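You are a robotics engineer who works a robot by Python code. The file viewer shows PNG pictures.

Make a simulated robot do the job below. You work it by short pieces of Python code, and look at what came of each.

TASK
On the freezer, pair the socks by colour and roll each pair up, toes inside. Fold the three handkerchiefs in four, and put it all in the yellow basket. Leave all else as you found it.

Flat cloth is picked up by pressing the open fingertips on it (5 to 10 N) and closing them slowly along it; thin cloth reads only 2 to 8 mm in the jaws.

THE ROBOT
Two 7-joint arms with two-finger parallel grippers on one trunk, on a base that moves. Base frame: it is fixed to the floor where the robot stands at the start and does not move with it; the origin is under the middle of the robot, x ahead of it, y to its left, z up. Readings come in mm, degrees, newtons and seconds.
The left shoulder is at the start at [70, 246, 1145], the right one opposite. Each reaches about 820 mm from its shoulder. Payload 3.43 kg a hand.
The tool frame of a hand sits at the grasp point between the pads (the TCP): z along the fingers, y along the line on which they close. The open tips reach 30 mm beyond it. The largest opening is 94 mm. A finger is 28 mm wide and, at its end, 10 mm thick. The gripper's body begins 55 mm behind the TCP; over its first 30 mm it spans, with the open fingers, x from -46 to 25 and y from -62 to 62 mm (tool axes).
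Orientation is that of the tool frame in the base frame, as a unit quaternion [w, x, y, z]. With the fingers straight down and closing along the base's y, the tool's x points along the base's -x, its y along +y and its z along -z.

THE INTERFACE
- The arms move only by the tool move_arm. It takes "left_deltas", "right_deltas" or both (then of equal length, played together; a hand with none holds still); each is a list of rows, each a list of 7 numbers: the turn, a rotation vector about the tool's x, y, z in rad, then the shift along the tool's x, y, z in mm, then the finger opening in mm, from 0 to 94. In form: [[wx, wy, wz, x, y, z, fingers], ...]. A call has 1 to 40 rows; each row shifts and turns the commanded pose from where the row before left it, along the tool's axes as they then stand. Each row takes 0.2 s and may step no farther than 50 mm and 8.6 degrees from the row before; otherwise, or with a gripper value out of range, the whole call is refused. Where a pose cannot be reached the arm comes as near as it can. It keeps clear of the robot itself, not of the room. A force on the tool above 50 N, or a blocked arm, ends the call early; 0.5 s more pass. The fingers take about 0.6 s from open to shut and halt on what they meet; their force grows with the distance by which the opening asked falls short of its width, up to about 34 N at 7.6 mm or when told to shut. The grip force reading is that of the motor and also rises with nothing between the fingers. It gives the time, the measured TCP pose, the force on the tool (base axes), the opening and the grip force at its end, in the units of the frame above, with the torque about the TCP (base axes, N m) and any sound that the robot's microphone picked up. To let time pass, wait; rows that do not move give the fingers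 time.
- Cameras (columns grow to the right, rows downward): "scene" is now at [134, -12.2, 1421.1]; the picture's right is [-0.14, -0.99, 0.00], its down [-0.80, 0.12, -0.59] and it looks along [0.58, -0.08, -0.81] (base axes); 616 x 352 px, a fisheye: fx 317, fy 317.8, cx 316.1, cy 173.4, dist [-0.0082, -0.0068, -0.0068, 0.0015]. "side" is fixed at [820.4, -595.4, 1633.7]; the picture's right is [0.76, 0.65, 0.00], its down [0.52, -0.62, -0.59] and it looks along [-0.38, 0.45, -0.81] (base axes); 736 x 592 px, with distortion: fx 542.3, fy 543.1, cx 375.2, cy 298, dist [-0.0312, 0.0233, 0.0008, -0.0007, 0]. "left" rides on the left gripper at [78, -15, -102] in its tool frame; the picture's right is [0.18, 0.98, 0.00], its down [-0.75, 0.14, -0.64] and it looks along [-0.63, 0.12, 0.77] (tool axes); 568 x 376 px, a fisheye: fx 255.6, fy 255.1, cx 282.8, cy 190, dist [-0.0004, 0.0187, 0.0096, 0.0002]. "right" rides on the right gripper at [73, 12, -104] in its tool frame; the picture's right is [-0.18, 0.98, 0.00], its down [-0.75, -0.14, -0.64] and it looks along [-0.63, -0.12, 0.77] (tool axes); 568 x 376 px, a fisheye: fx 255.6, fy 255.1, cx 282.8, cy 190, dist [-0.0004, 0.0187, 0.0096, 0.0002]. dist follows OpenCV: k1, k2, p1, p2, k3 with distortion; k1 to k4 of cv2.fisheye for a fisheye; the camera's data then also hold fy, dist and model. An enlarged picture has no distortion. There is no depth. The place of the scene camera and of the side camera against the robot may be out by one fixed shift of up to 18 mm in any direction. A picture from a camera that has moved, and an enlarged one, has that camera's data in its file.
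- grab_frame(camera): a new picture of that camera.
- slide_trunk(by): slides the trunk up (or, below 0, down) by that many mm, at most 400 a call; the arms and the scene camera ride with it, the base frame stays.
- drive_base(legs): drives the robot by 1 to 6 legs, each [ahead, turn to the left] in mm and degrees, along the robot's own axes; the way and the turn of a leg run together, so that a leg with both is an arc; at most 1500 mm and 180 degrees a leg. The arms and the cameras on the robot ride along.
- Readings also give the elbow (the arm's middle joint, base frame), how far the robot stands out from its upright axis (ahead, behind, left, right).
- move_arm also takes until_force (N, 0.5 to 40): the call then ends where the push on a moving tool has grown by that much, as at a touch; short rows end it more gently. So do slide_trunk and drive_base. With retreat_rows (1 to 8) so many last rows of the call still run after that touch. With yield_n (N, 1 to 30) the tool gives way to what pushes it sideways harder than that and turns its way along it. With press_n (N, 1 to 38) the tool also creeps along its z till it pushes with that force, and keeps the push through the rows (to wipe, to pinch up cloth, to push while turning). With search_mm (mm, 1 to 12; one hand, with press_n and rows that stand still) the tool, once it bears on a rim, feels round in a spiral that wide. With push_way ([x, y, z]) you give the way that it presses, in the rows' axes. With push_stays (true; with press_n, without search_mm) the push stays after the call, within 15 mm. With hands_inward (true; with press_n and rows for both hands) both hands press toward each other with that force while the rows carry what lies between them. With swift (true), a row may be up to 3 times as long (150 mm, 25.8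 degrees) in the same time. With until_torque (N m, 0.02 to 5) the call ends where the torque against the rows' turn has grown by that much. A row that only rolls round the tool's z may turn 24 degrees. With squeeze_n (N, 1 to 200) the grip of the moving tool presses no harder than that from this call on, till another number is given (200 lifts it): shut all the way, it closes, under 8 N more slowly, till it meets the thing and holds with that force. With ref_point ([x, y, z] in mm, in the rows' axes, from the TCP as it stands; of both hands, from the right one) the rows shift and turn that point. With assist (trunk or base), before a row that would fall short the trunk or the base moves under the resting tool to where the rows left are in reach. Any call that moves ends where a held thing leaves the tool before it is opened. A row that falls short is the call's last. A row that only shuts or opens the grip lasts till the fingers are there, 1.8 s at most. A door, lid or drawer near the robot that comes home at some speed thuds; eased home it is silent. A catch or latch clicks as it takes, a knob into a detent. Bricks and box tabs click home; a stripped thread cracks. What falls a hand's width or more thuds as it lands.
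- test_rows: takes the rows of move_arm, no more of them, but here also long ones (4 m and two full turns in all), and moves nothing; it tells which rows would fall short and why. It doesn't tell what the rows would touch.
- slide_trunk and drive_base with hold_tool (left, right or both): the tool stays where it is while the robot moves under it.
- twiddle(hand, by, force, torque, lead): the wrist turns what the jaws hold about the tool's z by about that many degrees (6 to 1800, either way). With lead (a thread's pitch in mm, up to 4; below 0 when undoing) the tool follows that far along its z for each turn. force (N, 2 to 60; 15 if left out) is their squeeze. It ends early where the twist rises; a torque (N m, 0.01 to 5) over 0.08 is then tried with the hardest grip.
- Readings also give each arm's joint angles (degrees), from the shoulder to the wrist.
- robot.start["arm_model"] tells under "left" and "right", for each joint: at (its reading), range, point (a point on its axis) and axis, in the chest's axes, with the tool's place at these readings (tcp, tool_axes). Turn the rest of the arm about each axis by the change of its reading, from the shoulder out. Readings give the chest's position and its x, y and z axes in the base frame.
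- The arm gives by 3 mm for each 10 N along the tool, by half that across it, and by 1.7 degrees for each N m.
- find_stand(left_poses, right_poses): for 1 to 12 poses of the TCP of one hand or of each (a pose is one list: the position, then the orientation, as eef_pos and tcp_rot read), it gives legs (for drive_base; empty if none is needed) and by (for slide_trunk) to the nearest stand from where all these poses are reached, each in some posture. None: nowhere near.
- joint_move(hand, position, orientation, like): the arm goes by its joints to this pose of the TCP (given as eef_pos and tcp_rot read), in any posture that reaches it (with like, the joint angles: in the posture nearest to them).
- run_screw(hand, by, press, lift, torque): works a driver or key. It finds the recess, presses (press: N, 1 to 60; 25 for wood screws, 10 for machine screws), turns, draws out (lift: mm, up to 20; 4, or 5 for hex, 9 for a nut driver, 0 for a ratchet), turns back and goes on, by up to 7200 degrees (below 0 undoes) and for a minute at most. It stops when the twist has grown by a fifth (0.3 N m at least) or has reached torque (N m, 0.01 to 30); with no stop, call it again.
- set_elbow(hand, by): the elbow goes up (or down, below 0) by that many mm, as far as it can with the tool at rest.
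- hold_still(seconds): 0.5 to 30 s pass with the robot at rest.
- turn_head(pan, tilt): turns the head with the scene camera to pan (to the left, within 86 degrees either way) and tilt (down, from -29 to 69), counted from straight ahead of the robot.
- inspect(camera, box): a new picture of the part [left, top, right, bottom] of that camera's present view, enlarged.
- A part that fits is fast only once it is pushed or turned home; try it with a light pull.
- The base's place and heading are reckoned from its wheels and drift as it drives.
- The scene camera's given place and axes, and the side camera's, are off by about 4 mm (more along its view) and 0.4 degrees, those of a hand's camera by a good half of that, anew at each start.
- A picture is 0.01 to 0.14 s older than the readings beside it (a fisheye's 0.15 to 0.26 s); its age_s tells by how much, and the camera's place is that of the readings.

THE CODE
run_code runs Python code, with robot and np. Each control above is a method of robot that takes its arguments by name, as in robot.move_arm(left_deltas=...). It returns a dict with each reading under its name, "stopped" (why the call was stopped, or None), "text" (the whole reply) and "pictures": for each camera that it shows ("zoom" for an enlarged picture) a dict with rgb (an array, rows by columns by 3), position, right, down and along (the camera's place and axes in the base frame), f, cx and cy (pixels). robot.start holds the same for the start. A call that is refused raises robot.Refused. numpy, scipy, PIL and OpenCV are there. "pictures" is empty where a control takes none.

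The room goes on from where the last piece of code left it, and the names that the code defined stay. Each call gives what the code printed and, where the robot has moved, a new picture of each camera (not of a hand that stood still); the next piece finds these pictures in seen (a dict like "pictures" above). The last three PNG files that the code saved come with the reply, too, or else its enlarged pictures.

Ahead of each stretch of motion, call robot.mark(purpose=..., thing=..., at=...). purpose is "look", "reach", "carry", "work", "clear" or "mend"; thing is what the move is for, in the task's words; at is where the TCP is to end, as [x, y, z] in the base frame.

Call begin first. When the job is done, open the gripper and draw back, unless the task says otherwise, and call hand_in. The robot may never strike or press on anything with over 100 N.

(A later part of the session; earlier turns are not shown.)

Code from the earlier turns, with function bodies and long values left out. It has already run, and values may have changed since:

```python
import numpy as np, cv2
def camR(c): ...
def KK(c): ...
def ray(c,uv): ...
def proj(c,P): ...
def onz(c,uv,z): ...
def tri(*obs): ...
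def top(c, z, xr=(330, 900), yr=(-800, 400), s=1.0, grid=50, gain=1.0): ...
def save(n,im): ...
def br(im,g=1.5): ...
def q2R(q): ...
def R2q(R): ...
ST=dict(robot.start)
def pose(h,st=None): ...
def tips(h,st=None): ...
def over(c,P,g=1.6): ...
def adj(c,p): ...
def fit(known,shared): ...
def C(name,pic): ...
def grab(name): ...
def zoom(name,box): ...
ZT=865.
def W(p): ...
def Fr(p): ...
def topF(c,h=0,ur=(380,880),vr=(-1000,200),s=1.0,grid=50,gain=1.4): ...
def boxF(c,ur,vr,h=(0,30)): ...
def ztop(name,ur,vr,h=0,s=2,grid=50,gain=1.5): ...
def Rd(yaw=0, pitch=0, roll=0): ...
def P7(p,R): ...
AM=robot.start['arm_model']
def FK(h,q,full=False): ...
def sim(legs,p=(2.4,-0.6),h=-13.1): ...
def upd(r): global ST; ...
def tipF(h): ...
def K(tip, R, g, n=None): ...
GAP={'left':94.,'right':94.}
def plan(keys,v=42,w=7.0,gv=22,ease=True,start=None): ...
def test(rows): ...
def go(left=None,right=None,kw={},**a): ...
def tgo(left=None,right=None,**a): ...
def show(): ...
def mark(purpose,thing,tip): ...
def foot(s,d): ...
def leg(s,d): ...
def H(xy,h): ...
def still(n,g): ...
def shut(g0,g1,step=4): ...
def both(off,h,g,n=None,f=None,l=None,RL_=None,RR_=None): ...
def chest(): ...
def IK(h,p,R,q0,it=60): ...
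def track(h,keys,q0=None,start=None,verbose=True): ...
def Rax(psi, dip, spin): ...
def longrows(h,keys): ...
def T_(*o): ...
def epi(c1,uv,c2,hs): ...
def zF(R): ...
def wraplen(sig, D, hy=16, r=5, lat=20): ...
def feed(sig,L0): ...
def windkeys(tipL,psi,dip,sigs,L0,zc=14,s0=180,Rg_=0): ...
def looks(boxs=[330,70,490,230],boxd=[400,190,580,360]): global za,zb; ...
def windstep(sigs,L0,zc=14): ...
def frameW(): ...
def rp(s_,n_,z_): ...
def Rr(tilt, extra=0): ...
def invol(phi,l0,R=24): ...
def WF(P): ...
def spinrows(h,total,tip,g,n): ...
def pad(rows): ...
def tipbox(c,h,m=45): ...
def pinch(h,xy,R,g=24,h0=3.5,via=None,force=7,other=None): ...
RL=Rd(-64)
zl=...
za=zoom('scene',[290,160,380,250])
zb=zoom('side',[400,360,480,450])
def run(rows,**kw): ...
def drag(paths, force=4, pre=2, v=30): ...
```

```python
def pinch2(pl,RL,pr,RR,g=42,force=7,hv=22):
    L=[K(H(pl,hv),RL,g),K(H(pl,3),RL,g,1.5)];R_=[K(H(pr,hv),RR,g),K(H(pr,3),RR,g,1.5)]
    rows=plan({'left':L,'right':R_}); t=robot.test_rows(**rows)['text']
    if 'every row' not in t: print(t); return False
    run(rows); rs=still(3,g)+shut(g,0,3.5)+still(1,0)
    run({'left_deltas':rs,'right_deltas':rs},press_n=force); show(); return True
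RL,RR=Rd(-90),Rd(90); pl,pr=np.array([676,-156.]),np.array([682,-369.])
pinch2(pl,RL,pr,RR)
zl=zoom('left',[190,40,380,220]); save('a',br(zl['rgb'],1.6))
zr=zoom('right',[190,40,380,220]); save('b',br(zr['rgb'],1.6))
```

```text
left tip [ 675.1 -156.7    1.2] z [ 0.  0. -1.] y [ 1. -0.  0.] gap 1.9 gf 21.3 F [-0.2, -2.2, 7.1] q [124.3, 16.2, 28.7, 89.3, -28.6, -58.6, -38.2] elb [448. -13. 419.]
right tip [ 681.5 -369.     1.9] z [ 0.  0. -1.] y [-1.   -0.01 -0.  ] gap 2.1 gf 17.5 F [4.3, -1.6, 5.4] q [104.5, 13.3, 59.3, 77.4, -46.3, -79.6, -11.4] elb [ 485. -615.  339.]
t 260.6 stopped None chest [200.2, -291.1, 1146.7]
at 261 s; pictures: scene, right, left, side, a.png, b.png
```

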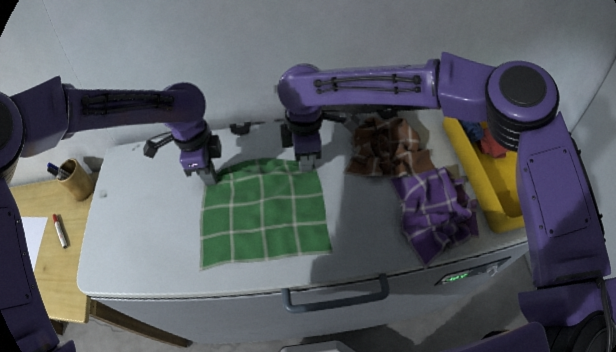

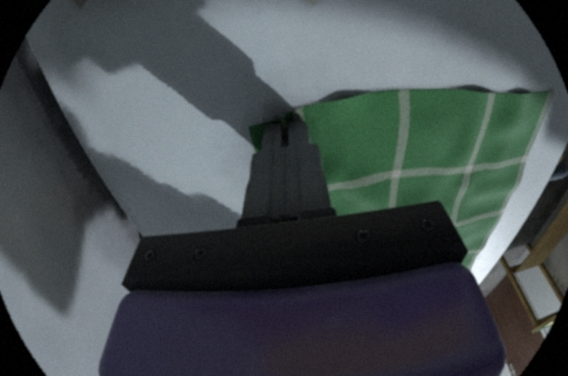

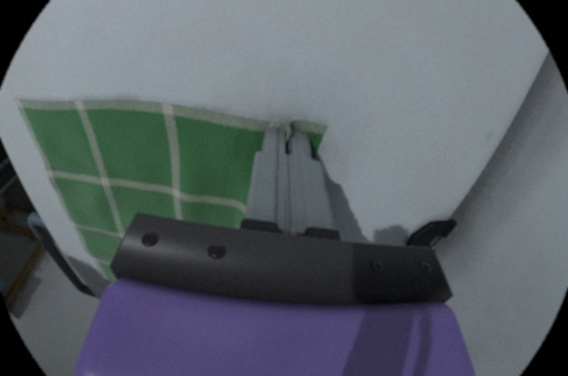

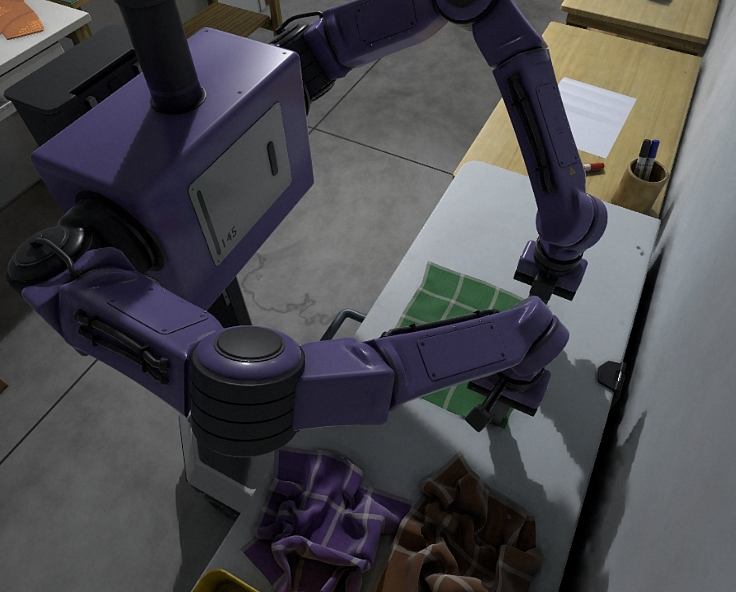

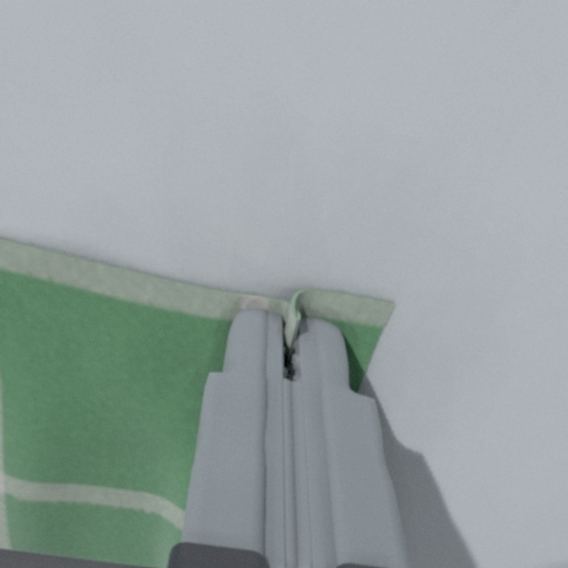

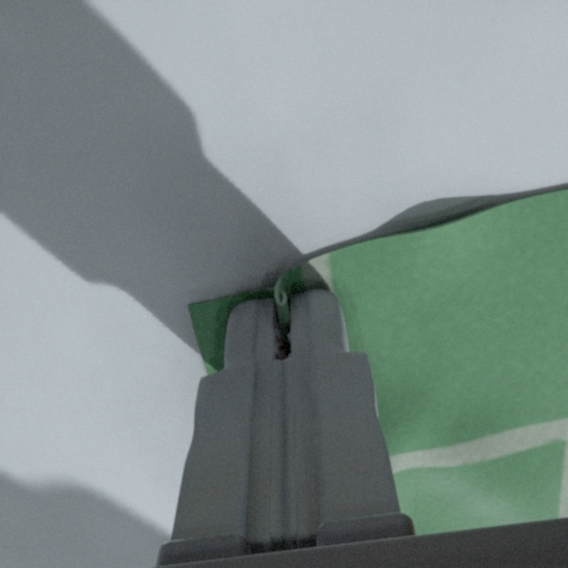

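```python
mark('work','green handkerchief',(530,-372,12))
def fk2(pl,pr,du,h,tilt,g=0,n=None,dv=(0,0)):
    return K((pl[0]+du,pl[1]+dv[0],h),Rd(-90,0,tilt),g,n),K((pr[0]+du,pr[1]+dv[1],h),Rd(90,0,-tilt),g,n)
ks=[fk2(pl,pr,du,h,t,0,2,(0,dv)) for du,h,t,dv in((-10,32,0,-1),(-42,62,5,-2),(-80,72,10,-3),(-110,62,15,-3))]
print(zF(ks[-1][0]['R']).round(2),zF(ks[-1][1]['R']).round(2))
rows=plan({'left':[k[0] for k in ks],'right':[k[1] for k in ks]}); t=robot.test_rows(**rows)['text']; print(t)
if 'every row' in t:
    run(rows); show()
    save('a',ztop('scene',(410,720),(-480,-60),h=2,s=2.2,gain=1.4))
    save('b',topF(grab('left'),2,(410,720),(-300,-60),2.2,50,1.5))
    save('c',topF(grab('right'),2,(410,720),(-480,-240),2.2,50,1.5))
```

```text
[ 0.26  0.   -0.97] [ 0.26 -0.   -0.97]
every row is in reach
left tip [ 566.5 -155.7   58.2] z [ 0.25  0.   -0.97] y [0.97 0.   0.25] gap 1.9 gf 20.5 F [0.6, -1.1, -0.6] q [155.8, 13.6, 19.5, 129.9, -49.9, -31.1, -19.8] elb [342. -22. 528.]
right tip [ 572.6 -371.6   59.5] z [ 0.25 -0.01 -0.97] y [-0.97  0.   -0.25] gap 2.1 gf 16.9 F [4.7, -0.5, 1.1] q [125.5, 21.5, 55.9, 117.7, -64.0, -69.3, 17.8] elb [ 439. -656.  429.]
t 262.8 stopped None chest [201.5, -290.6, 1145.9]
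at 263 s; pictures: scene, right, left, side, a.png, b.png, c.png
```

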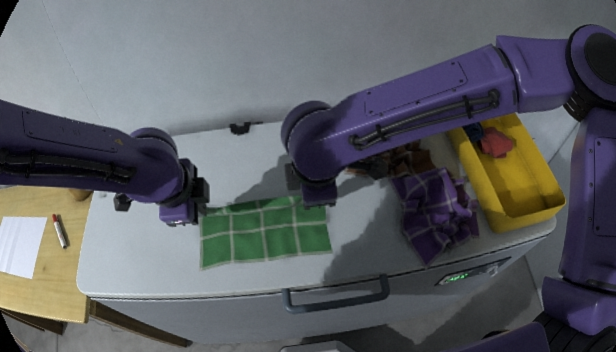

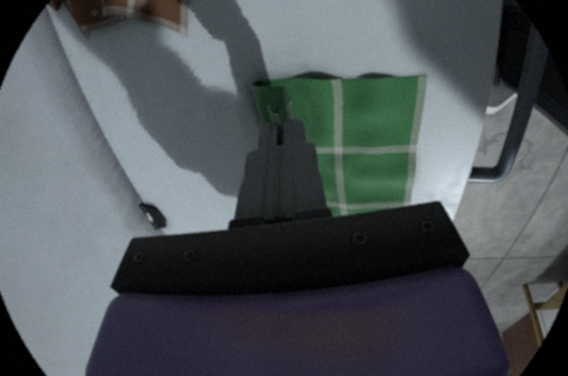

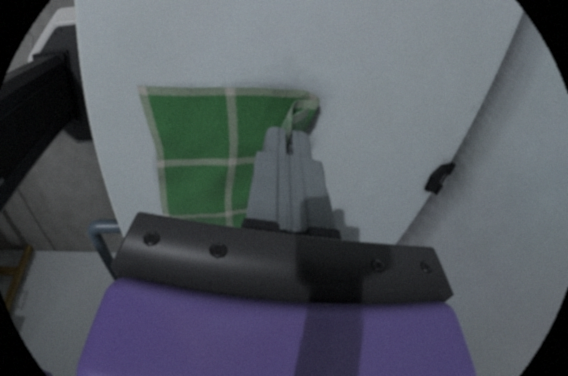

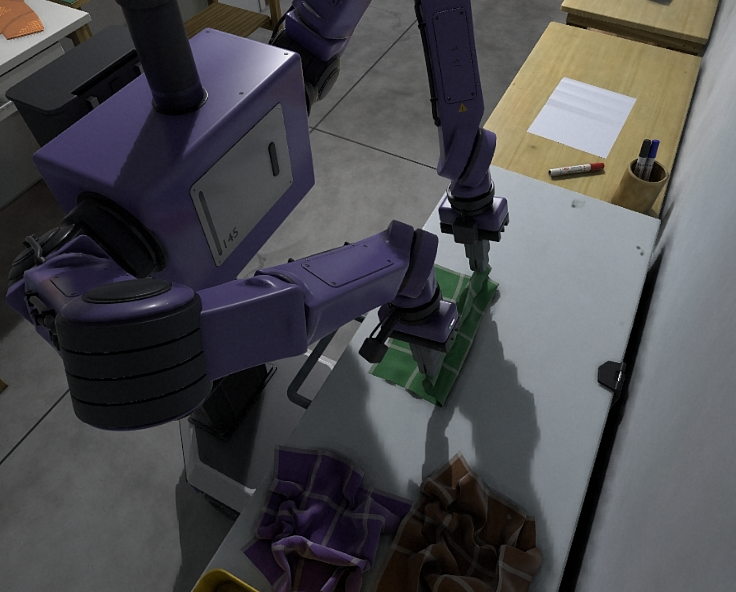

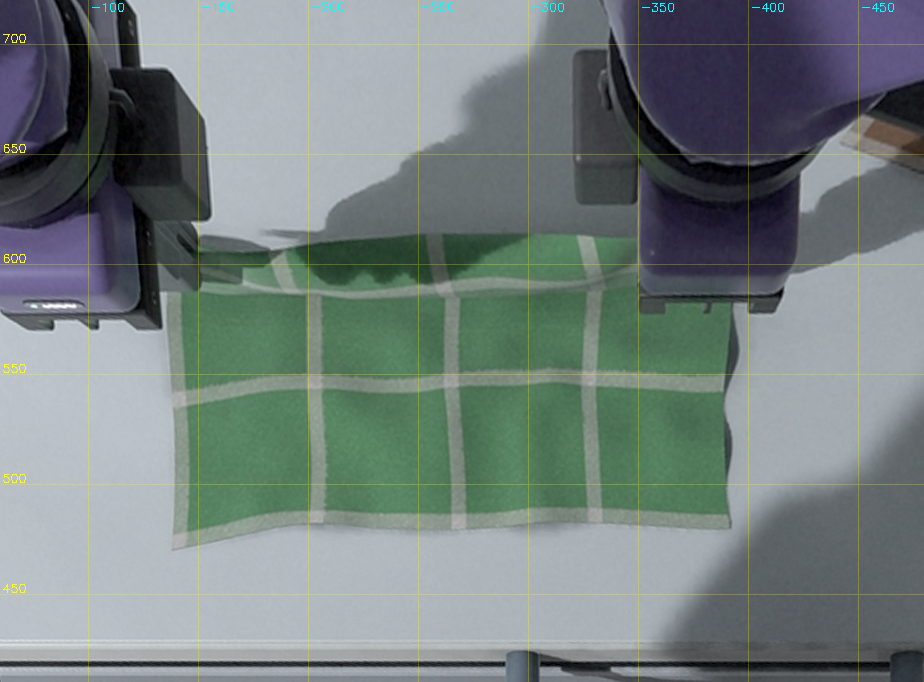

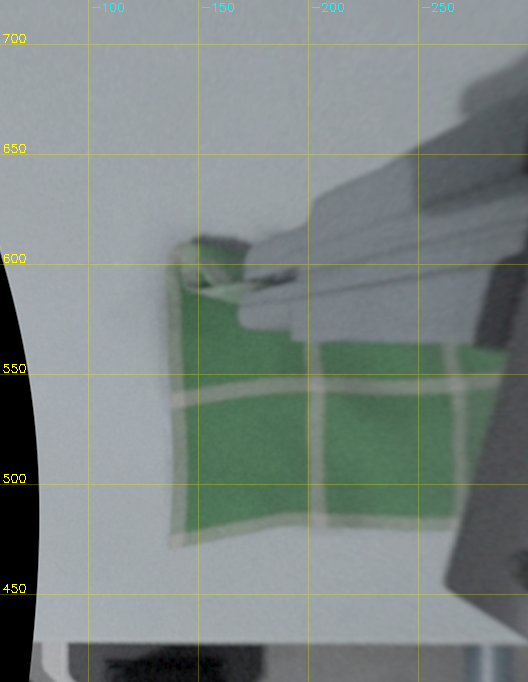

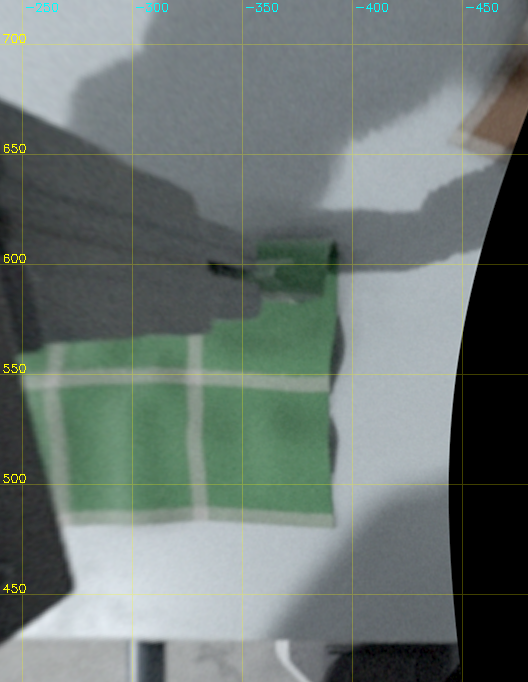

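```python
el_,er_=np.array([528,-155.]),np.array([537,-374.])
ks=[fk2(el_,er_,du,h,t,0,2) for du,h,t in((14,36,18),(0,13,20))]
rows=plan({'left':[k[0] for k in ks],'right':[k[1] for k in ks]}); t=robot.test_rows(**rows)['text']; print(t)
if 'every row' in t:
    run(rows)
    mark('clear','green handkerchief',(540,-374,70))
    ks=[fk2(el_,er_,-4,17,20,34,3),fk2(el_,er_,-6,45,16,42,3),fk2(el_,er_,10,85,8,42,2)]
    go([k[0] for k in ks],[k[1] for k in ks]); show()
    save('a',ztop('scene',(410,720),(-480,-60),h=4,s=2.2,gain=1.4))
    save('b',topF(grab('left'),4,(410,720),(-300,-60),2.2,50,1.5))
    save('c',topF(grab('right'),4,(410,720),(-480,-240),2.2,50,1.5))
```

```text
every row is in reach
left tip [ 538.1 -155.4   85. ] z [ 0.14  0.   -0.99] y [ 0.99 -0.    0.14] gap 41.9 gf 0.1 F [0.3, -1.8, -1.3] q [153.9, 30.9, 28.5, 130.6, -46.9, -54.7, -14.0] elb [335.  55. 499.]
right tip [ 546.8 -373.6   85.3] z [ 0.14 -0.   -0.99] y [-0.99  0.   -0.14] gap 42.3 gf 0.0 F [3.9, -1.1, 0.6] q [128.0, 24.0, 58.5, 118.1, -51.4, -74.0, 13.0] elb [ 429. -668.  438.]
t 268.1 stopped None chest [201.6, -290.5, 1145.9]
at 268 s; pictures: scene, right, left, side, a.png, b.png, c.png
```

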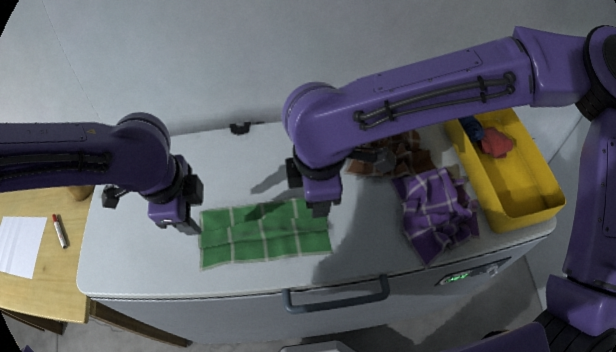

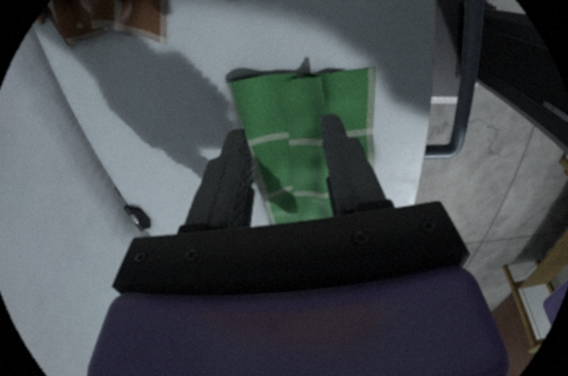

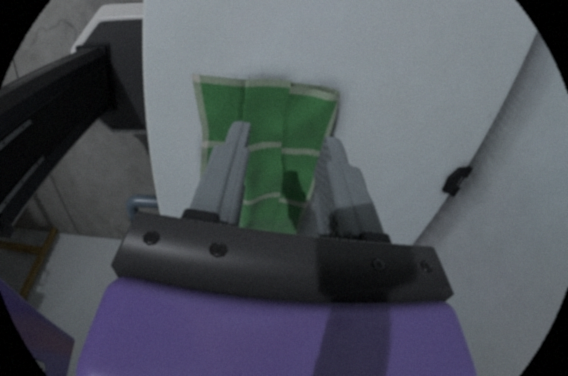

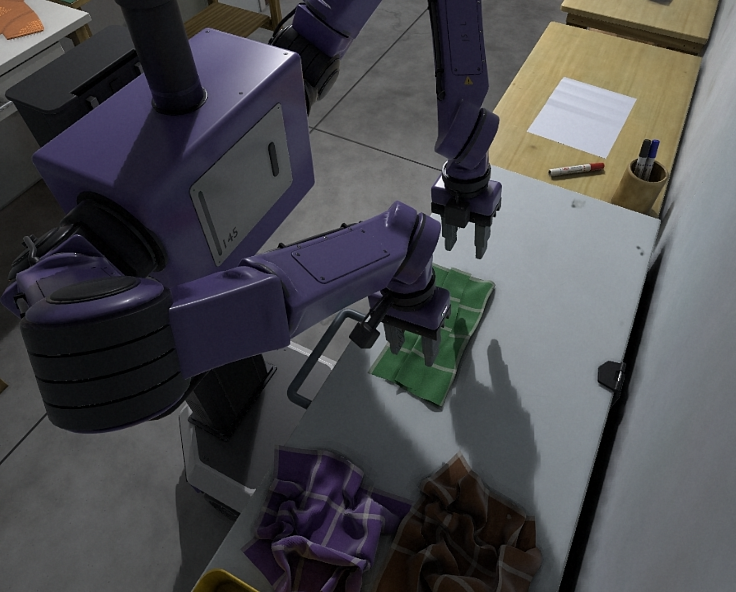

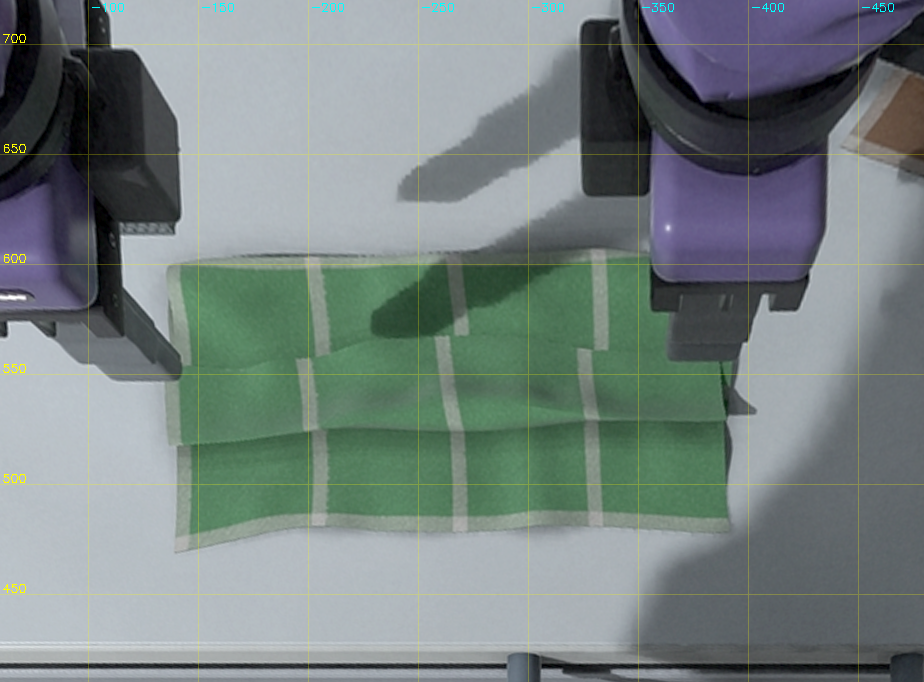

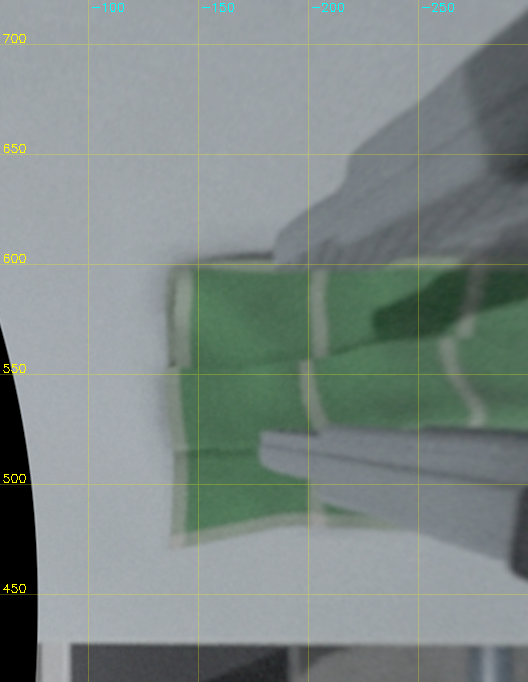

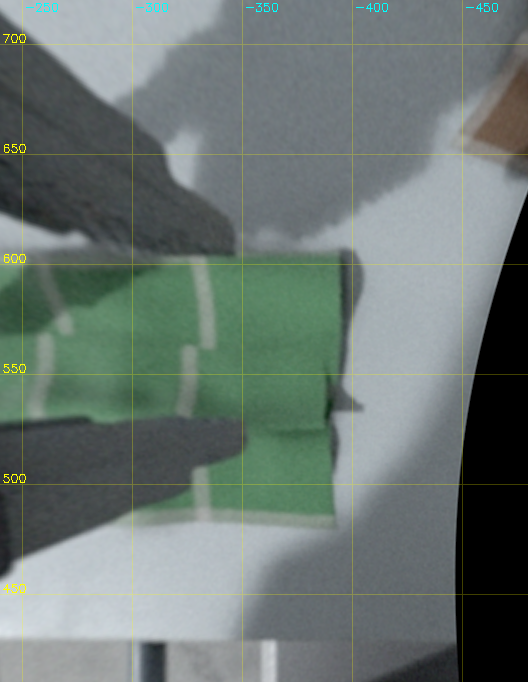

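```python
mark('mend','green handkerchief',(465,-352,7))
sl,sr=np.array([562,-176.]),np.array([568,-354.])
ks=[fk2(sl,sr,du,h,0,4,n) for du,h,n in((0,25,2),(0,7,2),(-45,6,3),(-92,6,3),(-100,12,1),(-90,60,2))]
rows=plan({'left':[k[0] for k in ks],'right':[k[1] for k in ks]}); t=robot.test_rows(**rows)['text']; print(t)
if 'every row' in t:
    run(rows); show()
    save('a',ztop('scene',(410,720),(-480,-60),h=4,s=2.2,gain=1.4))
    save('b',topF(grab('left'),4,(410,720),(-300,-60),2.2,50,1.5))
    save('c',topF(grab('right'),4,(410,720),(-480,-240),2.2,50,1.5))
```

```text
every row is in reach
left tip [ 472.2 -176.    59.6] z [ 0.  0. -1.] y [1.   0.01 0.  ] gap 3.8 gf 0.0 F [-0.1, -1.1, -1.0] q [152.1, 28.0, 30.8, 136.8, -42.4, -53.3, -10.2] elb [344.  42. 502.]
right tip [ 478.2 -354.5   59.8] z [ 0.    0.01 -1.  ] y [-1.  0. -0.] gap 4.6 gf 0.1 F [3.7, -1.5, 0.0] q [125.8, 20.8, 60.1, 123.2, -48.0, -71.2, 17.7] elb [ 438. -652.  433.]
t 271.5 stopped None chest [202.0, -290.5, 1146.4]
at 271 s; pictures: scene, right, left, side, a.png, b.png, c.png
```

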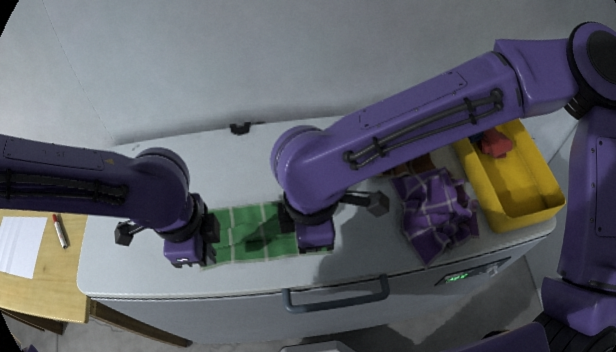

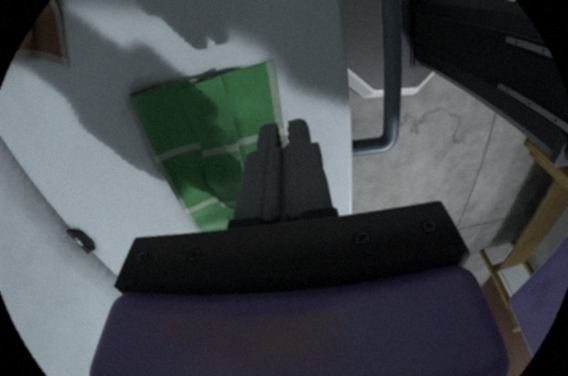

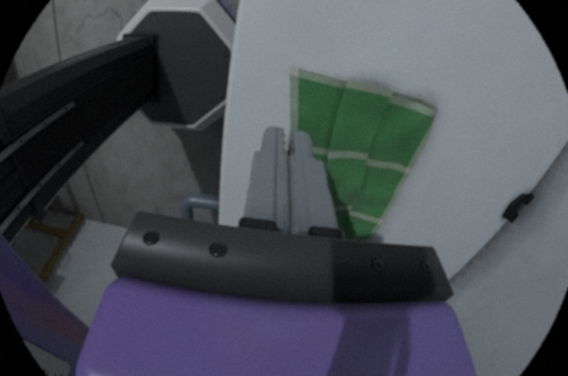

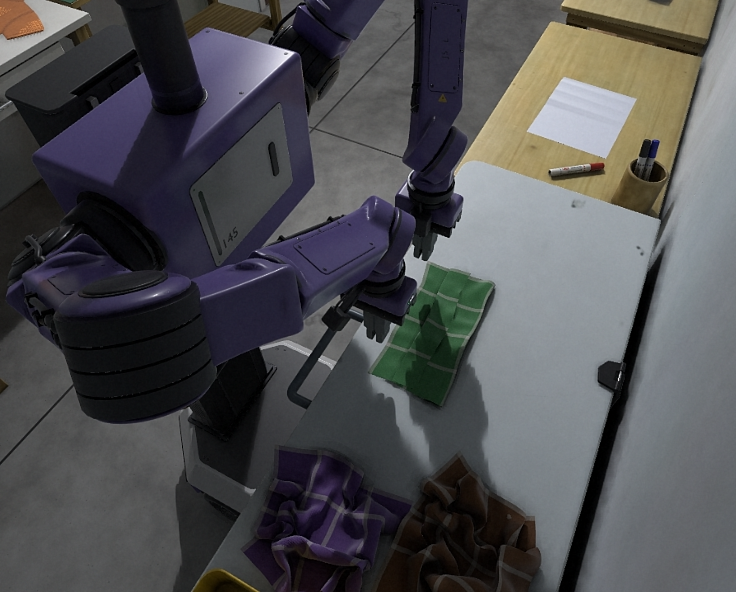

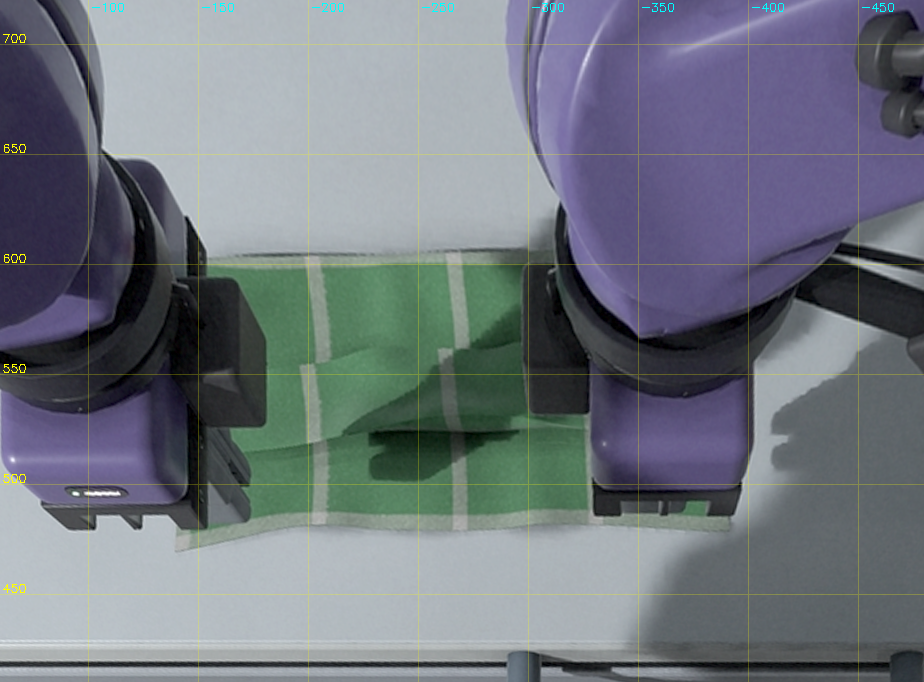

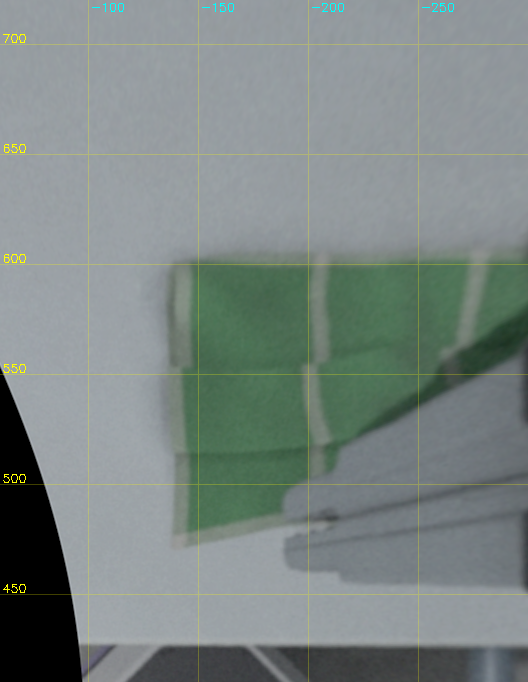

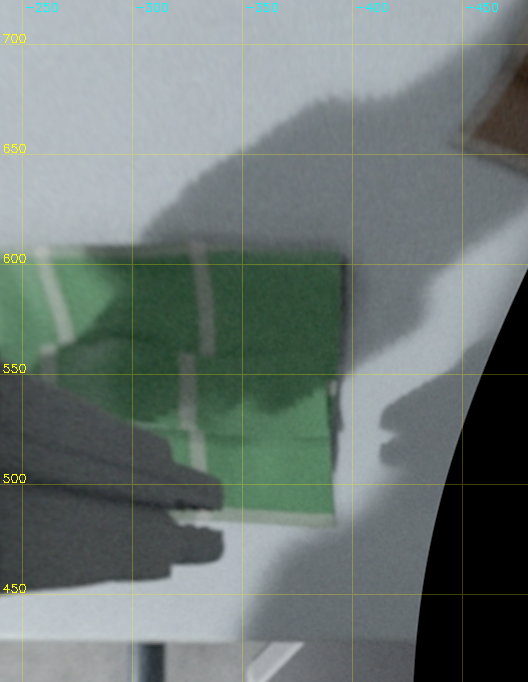

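```python
zl=zoom('left',[280,50,450,180]); save('a',br(zl['rgb'],1.5))
zr=zoom('right',[120,45,290,175]); save('b',br(zr['rgb'],1.6))
zb=zoom('side',[365,320,485,415]); save('c',br(zb['rgb'],1.7))
```

```text
at 271 s; pictures: a.png, b.png, c.png
```

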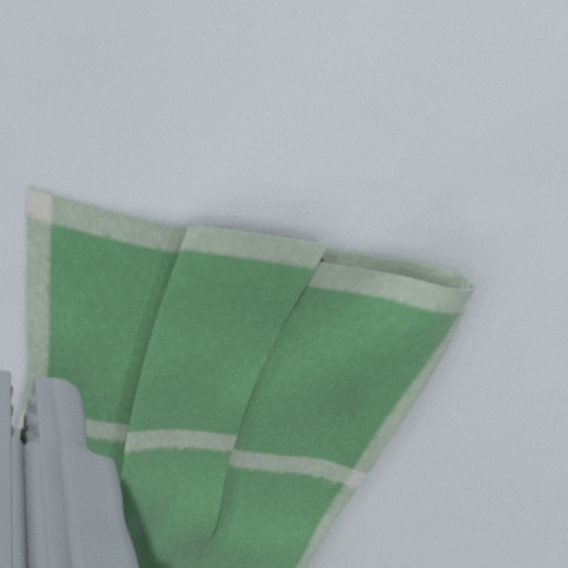

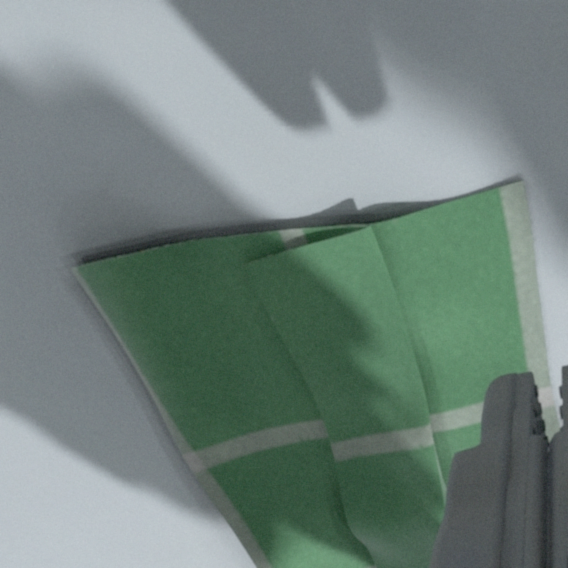

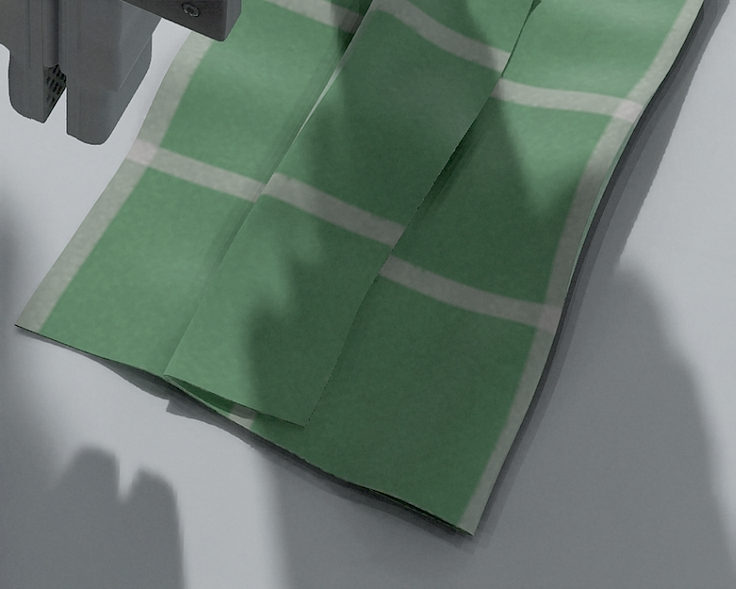

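```python
mark('mend','green handkerchief',(450,-140,0))
L=[K((510,-60,100),Rd(-85),20),K((560,40,110),Rd(-80),40),K((560,45,110),Rd(-80),40)]
R_=[K((530,-330,70),Rd(45),50),K((587,-267,35),Rd(0),94),K((587,-265,5),Rd(0),94,2)]
rows=plan({'left':L,'right':R_}); t=robot.test_rows(**rows)['text']; print(t)
if 'every row' in t:
    run(rows)
    drag({'right':[((560,-160),Rd(0),94),((520,-135),Rd(0),94),((450,-135),Rd(0),94)]},force=8,pre=3,v=25); show()
    zr=zoom('right',[100,0,470,220]); save('a',br(zr['rgb'],1.5))
    za=zoom('scene',[130,240,310,352]); save('b',br(za['rgb'],1.4))
```

```text
every row is in reach
>> stopped in row 12 (right hand): the arm was blocked (arm near the robot's body); the commanded pose is now the measured one
STOPPED stopped in row 12 (right hand): the arm was blocked (arm near the robot's body); the commanded pose is now the measured one
left tip [561.6  44.9 109.8] z [ 0. -0. -1.] y [0.99 0.17 0.  ] gap 39.9 gf 0.1 F [0.3, -1.3, -1.0] q [168.3, 52.5, 3.4, 115.4, -36.8, -78.7, -34.3] elb [264. 147. 449.]
right tip [ 508.4 -135.2    2.2] z [ 0. -0. -1.] y [ 0.01  1.   -0.  ] gap 93.8 gf 0.0 F [-0.7, -0.4, 1.5] q [111.1, -23.0, 61.1, 73.1, -36.6, -74.2, 104.4] elb [ 446. -436.  360.]
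t 278.4 stopped stopped in row 12 (right hand): the arm was blocked (arm near the robot's body); the commanded pose is now the measured one chest [202.5, -290.1, 1146.0]
at 279 s; pictures: scene, right, left, side, a.png, b.png
```

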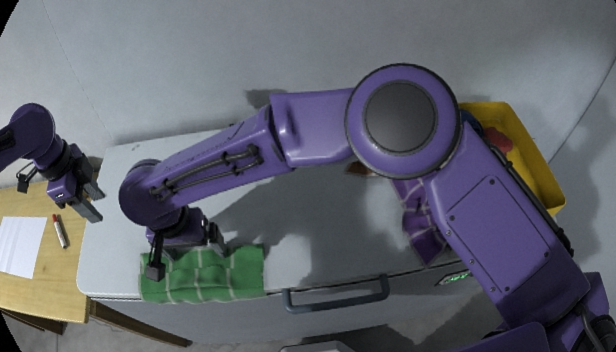

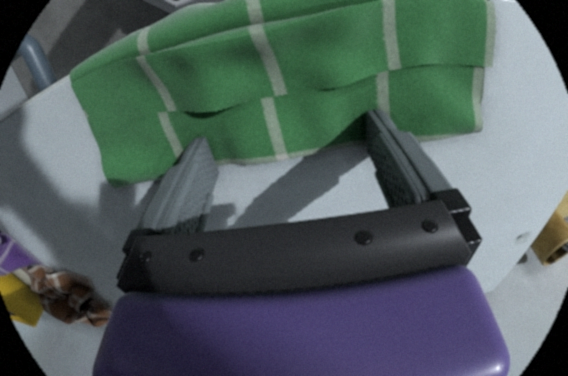

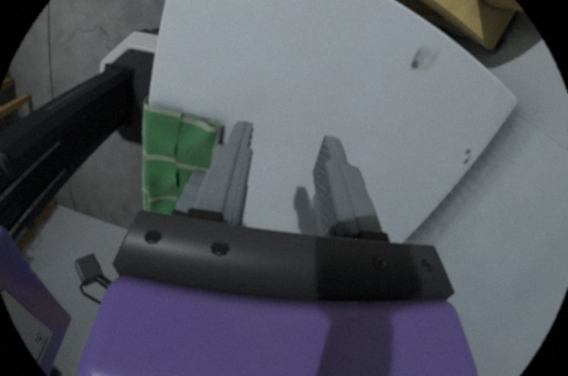

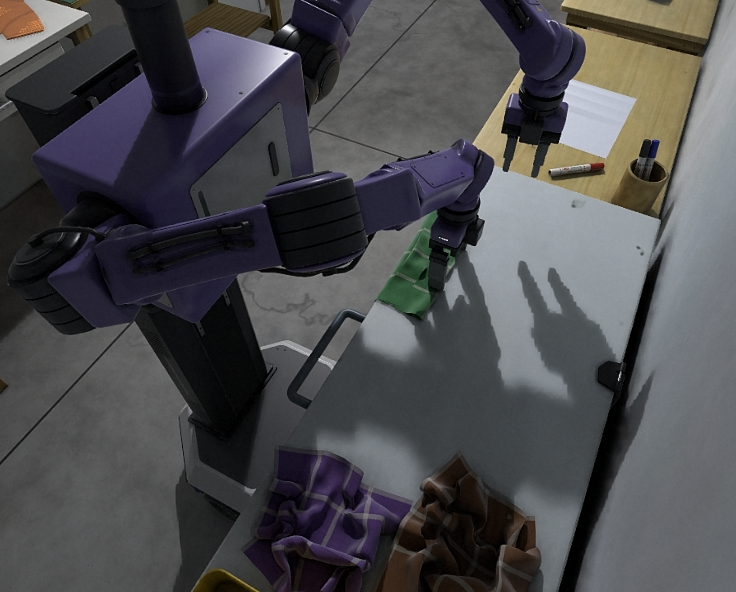

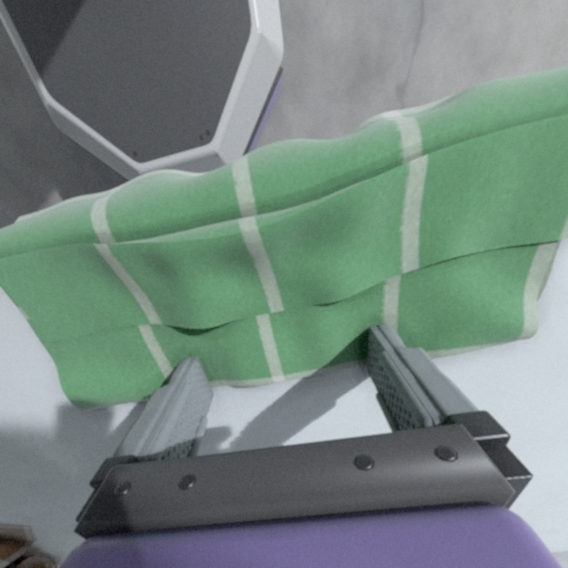

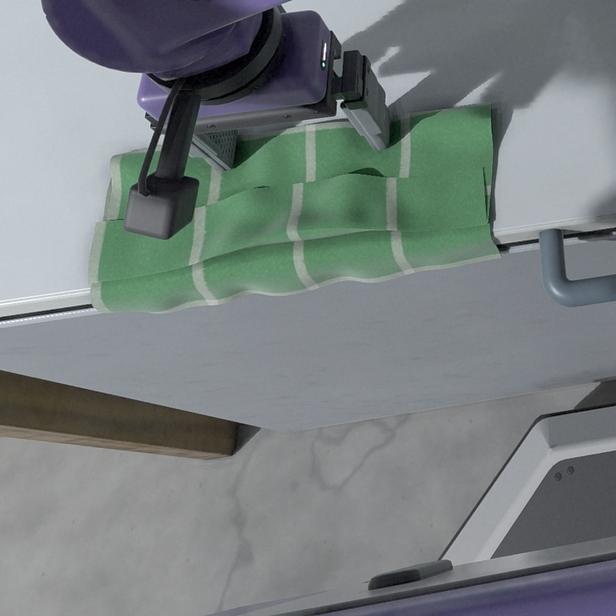

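```python
show()
```

```text
left tip [561.6  44.9 109.8] z [ 0. -0. -1.] y [0.99 0.17 0.  ] gap 39.9 gf 0.1 F [0.3, -1.3, -1.0] q [168.3, 52.5, 3.4, 115.4, -36.8, -78.7, -34.3] elb [264. 147. 449.]
right tip [ 508.4 -135.2    2.2] z [ 0. -0. -1.] y [ 0.01  1.   -0.  ] gap 93.8 gf 0.0 F [-0.7, -0.4, 1.5] q [111.1, -23.0, 61.1, 73.1, -36.6, -74.2, 104.4] elb [ 446. -436.  360.]
t 278.4 stopped stopped in row 12 (right hand): the arm was blocked (arm near the robot's body); the commanded pose is now the measured one chest [202.5, -290.1, 1146.0]
at 279 s; pictures: none, as the robot has not moved
```

```python
save('a',ztop('scene',(380,860),(-780,120),0,1.5))
save('b',ztop('side',(380,860),(-780,120),0,1.5,gain=1.8))
c=grab('right'); save('c',br(c['rgb'],1.4))
```

```text
at 279 s; pictures: a.png, b.png, c.png
```

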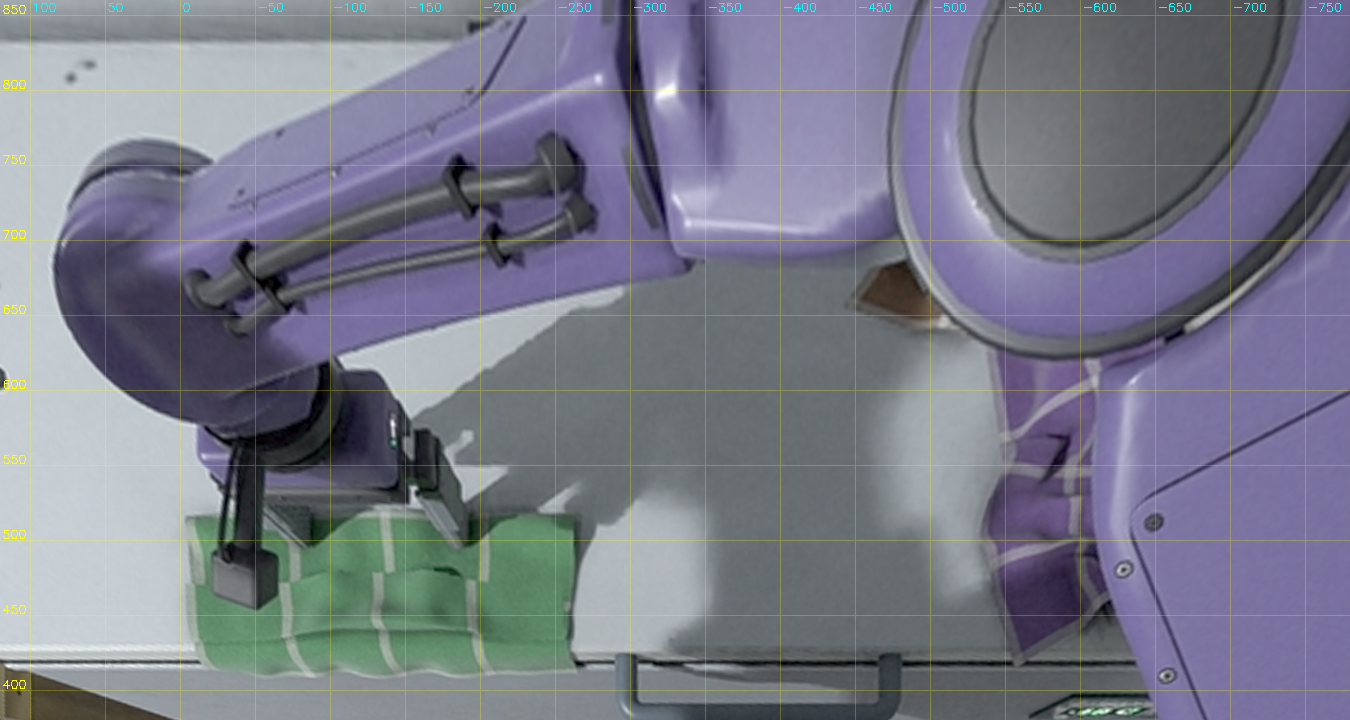

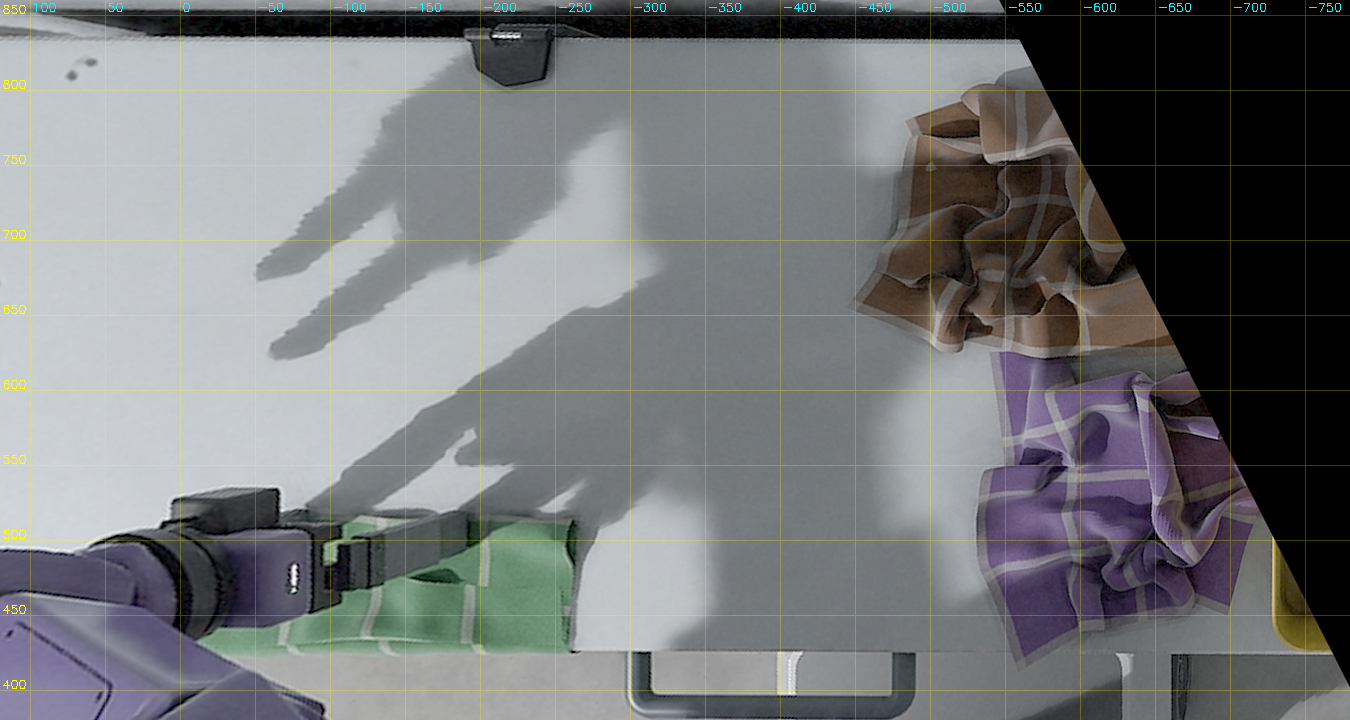

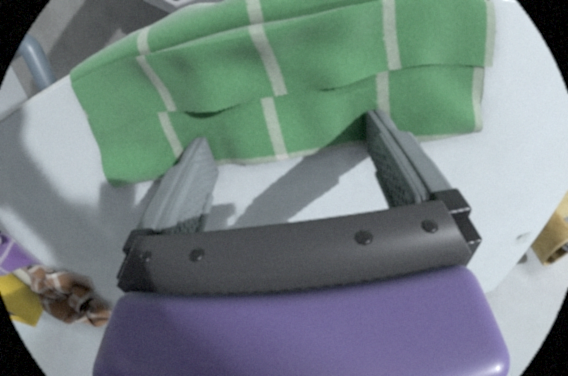

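```python
R=Rd(0,-20)
k1=[K((500,-135,11),Rd(0,-10),94),K((490,-135,8.5),R,94)]
k2=[K((428,-135,8.5),R,94)]
rows=plan({'right':k1+k2}); print(robot.test_rows(**rows)['text'])
```

```text
every row is in reach
at 279 s; pictures: scene, side
```

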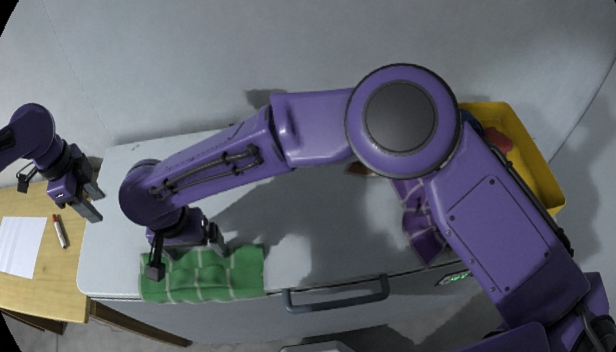

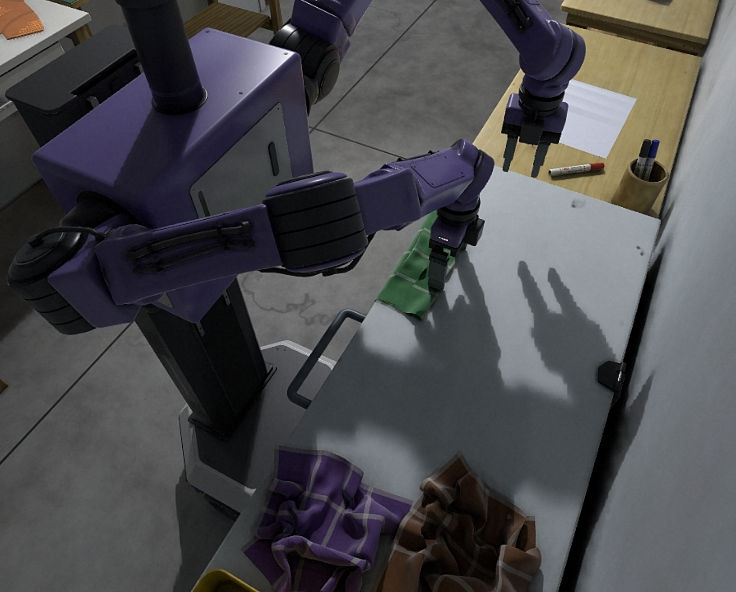

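```python
for pit in (-20,-25,-30):
    R=Rd(0,pit); print(pit)
    track('right',[K((490,-135,9),R,94),K((428,-135,9),R,94)])
print(AM['right']['range'])
```

```text
-20
right [ 490. -135.    9.] [101. -23.  63.  59. -17. -91.  96.] err 0.001 elb [ 457. -436.  318.]
right [ 428. -135.    9.] [108. -22.  63.  74. -17. -80.  99.] err 0.0 elb [ 452. -439.  349.]
-25
right [ 490. -135.    9.] [ 96. -23.  66.  53. -15. -98.  97.] err 0.001 elb [ 458. -435.  296.]
right [ 428. -135.    9.] [104. -22.  63.  70. -14. -85.  98.] err 0.001 elb [ 457. -441.  332.]
-30
right [ 490. -135.    9.] [  87.  -23.   76.   46.  -20. -110.  102.] err 0.002 elb [ 457. -433.  260.]
right [ 428. -135.    9.] [ 96. -20.  69.  65. -16. -93. 102.] err 0.001 elb [ 465. -448.  297.]
[[-66.0, 170.0], [-23.0, 147.0], [-147.0, 147.0], [2.0, 144.0], [-164.0, 164.0], [-164.0, 164.0], [-172.0, 172.0]]
at 279 s; pictures: none, as the robot has not moved
```

```python
def margin(h,k,j=1):
    best=None
    rng=np.random.default_rng(0)
    for i in range(40):
        q0=np.array(ST[h+'_joint angles'])+rng.normal(0,20,7); q0[1]+=10
        rg=np.array(AM[h]['range']); q0=np.clip(q0,rg[:,0]+4,rg[:,1]-4)
        q,e,el=IK(h,k['p'],k['R'],q0)
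        if e<3e-3 and (best is None or q[j]>best[0][j]): best=(q,el)
    return best
for (u,v,pit) in [(508,-135,0),(450,-135,0),(490,-150,-20),(428,-150,-20),(428,-168,-20),(440,-168,-8),(442,-168,0)]:
    b=margin('right',K((u,v,8),Rd(0,pit),94)); print(u,v,pit,None if b is None else (b[0].round(),b[1].round()))
```

```text
508 -135 0 (array([  81.,  -15.,   90.,   73.,  -65., -109.,  124.]), array([ 471., -469.,  236.]))
450 -135 0 (array([  82.,  -15.,   87.,   83.,  -63., -107.,  133.]), array([ 472., -470.,  243.]))
490 -150 -20 (array([  80.,  -14.,   90.,   64.,  -44., -112.,  115.]), array([ 471., -472.,  232.]))
428 -150 -20 (array([  80.,  -12.,   88.,   78.,  -46., -107.,  124.]), array([ 475., -485.,  229.]))
428 -168 -20 (array([  80.,   -8.,   88.,   83.,  -46., -107.,  125.]), array([ 481., -503.,  229.]))
440 -168 -8 (array([  80.,   -8.,   89.,   89.,  -58., -109.,  132.]), array([ 481., -504.,  229.]))
442 -168 0 (array([  82.,   -8.,   87.,   93.,  -64., -107.,  136.]), array([ 482., -501.,  242.]))
at 279 s; pictures: none, as the robot has not moved
```

```python
mark('mend','green handkerchief',(448,-145,2))
r=upd(robot.set_elbow(hand='right',by=-105)); show()
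if ST['right_joint angles'][1]>-19:
    drag({'right':[((447,-145),Rd(0),94)]},force=8,pre=2,v=14); show()
save('a',ztop('scene',(330,620),(-340,60),0,2.5))
c=grab('right'); save('c',br(c['rgb'],1.4))
```

```text
left tip [561.   44.8 110.3] z [ 0. -0. -1.] y [0.99 0.17 0.  ] gap 39.9 gf 0.1 F [0.2, -1.4, -0.6] q [168.1, 52.6, 3.4, 115.4, -37.0, -78.5, -34.3] elb [264. 147. 450.]
right tip [ 508.6 -135.5    2. ] z [ 0. -0. -1.] y [ 0.01  1.   -0.  ] gap 93.8 gf 0.2 F [0.5, -0.7, -0.3] q [84.4, -15.3, 84.9, 72.9, -62.4, -102.5, 121.3] elb [ 472. -468.  254.]
t 280.5 stopped None chest [201.7, -290.3, 1147.6]
left tip [560.7  44.6 110.3] z [ 0. -0. -1.] y [0.99 0.17 0.  ] gap 39.9 gf 0.1 F [0.2, -1.1, -0.7] q [168.1, 52.6, 3.4, 115.4, -37.0, -78.4, -34.3] elb [264. 147. 450.]
right tip [ 447.2 -144.4    1.5] z [ 0. -0. -1.] y [-0.  1. -0.] gap 93.8 gf 0.1 F [1.1, 0.3, 7.5] q [88.1, -13.8, 81.6, 85.8, -61.2, -98.4, 130.1] elb [ 476. -475.  269.]
t 282.7 stopped None chest [201.4, -290.5, 1147.5]
at 284 s; pictures: scene, right, side, a.png, c.png
```

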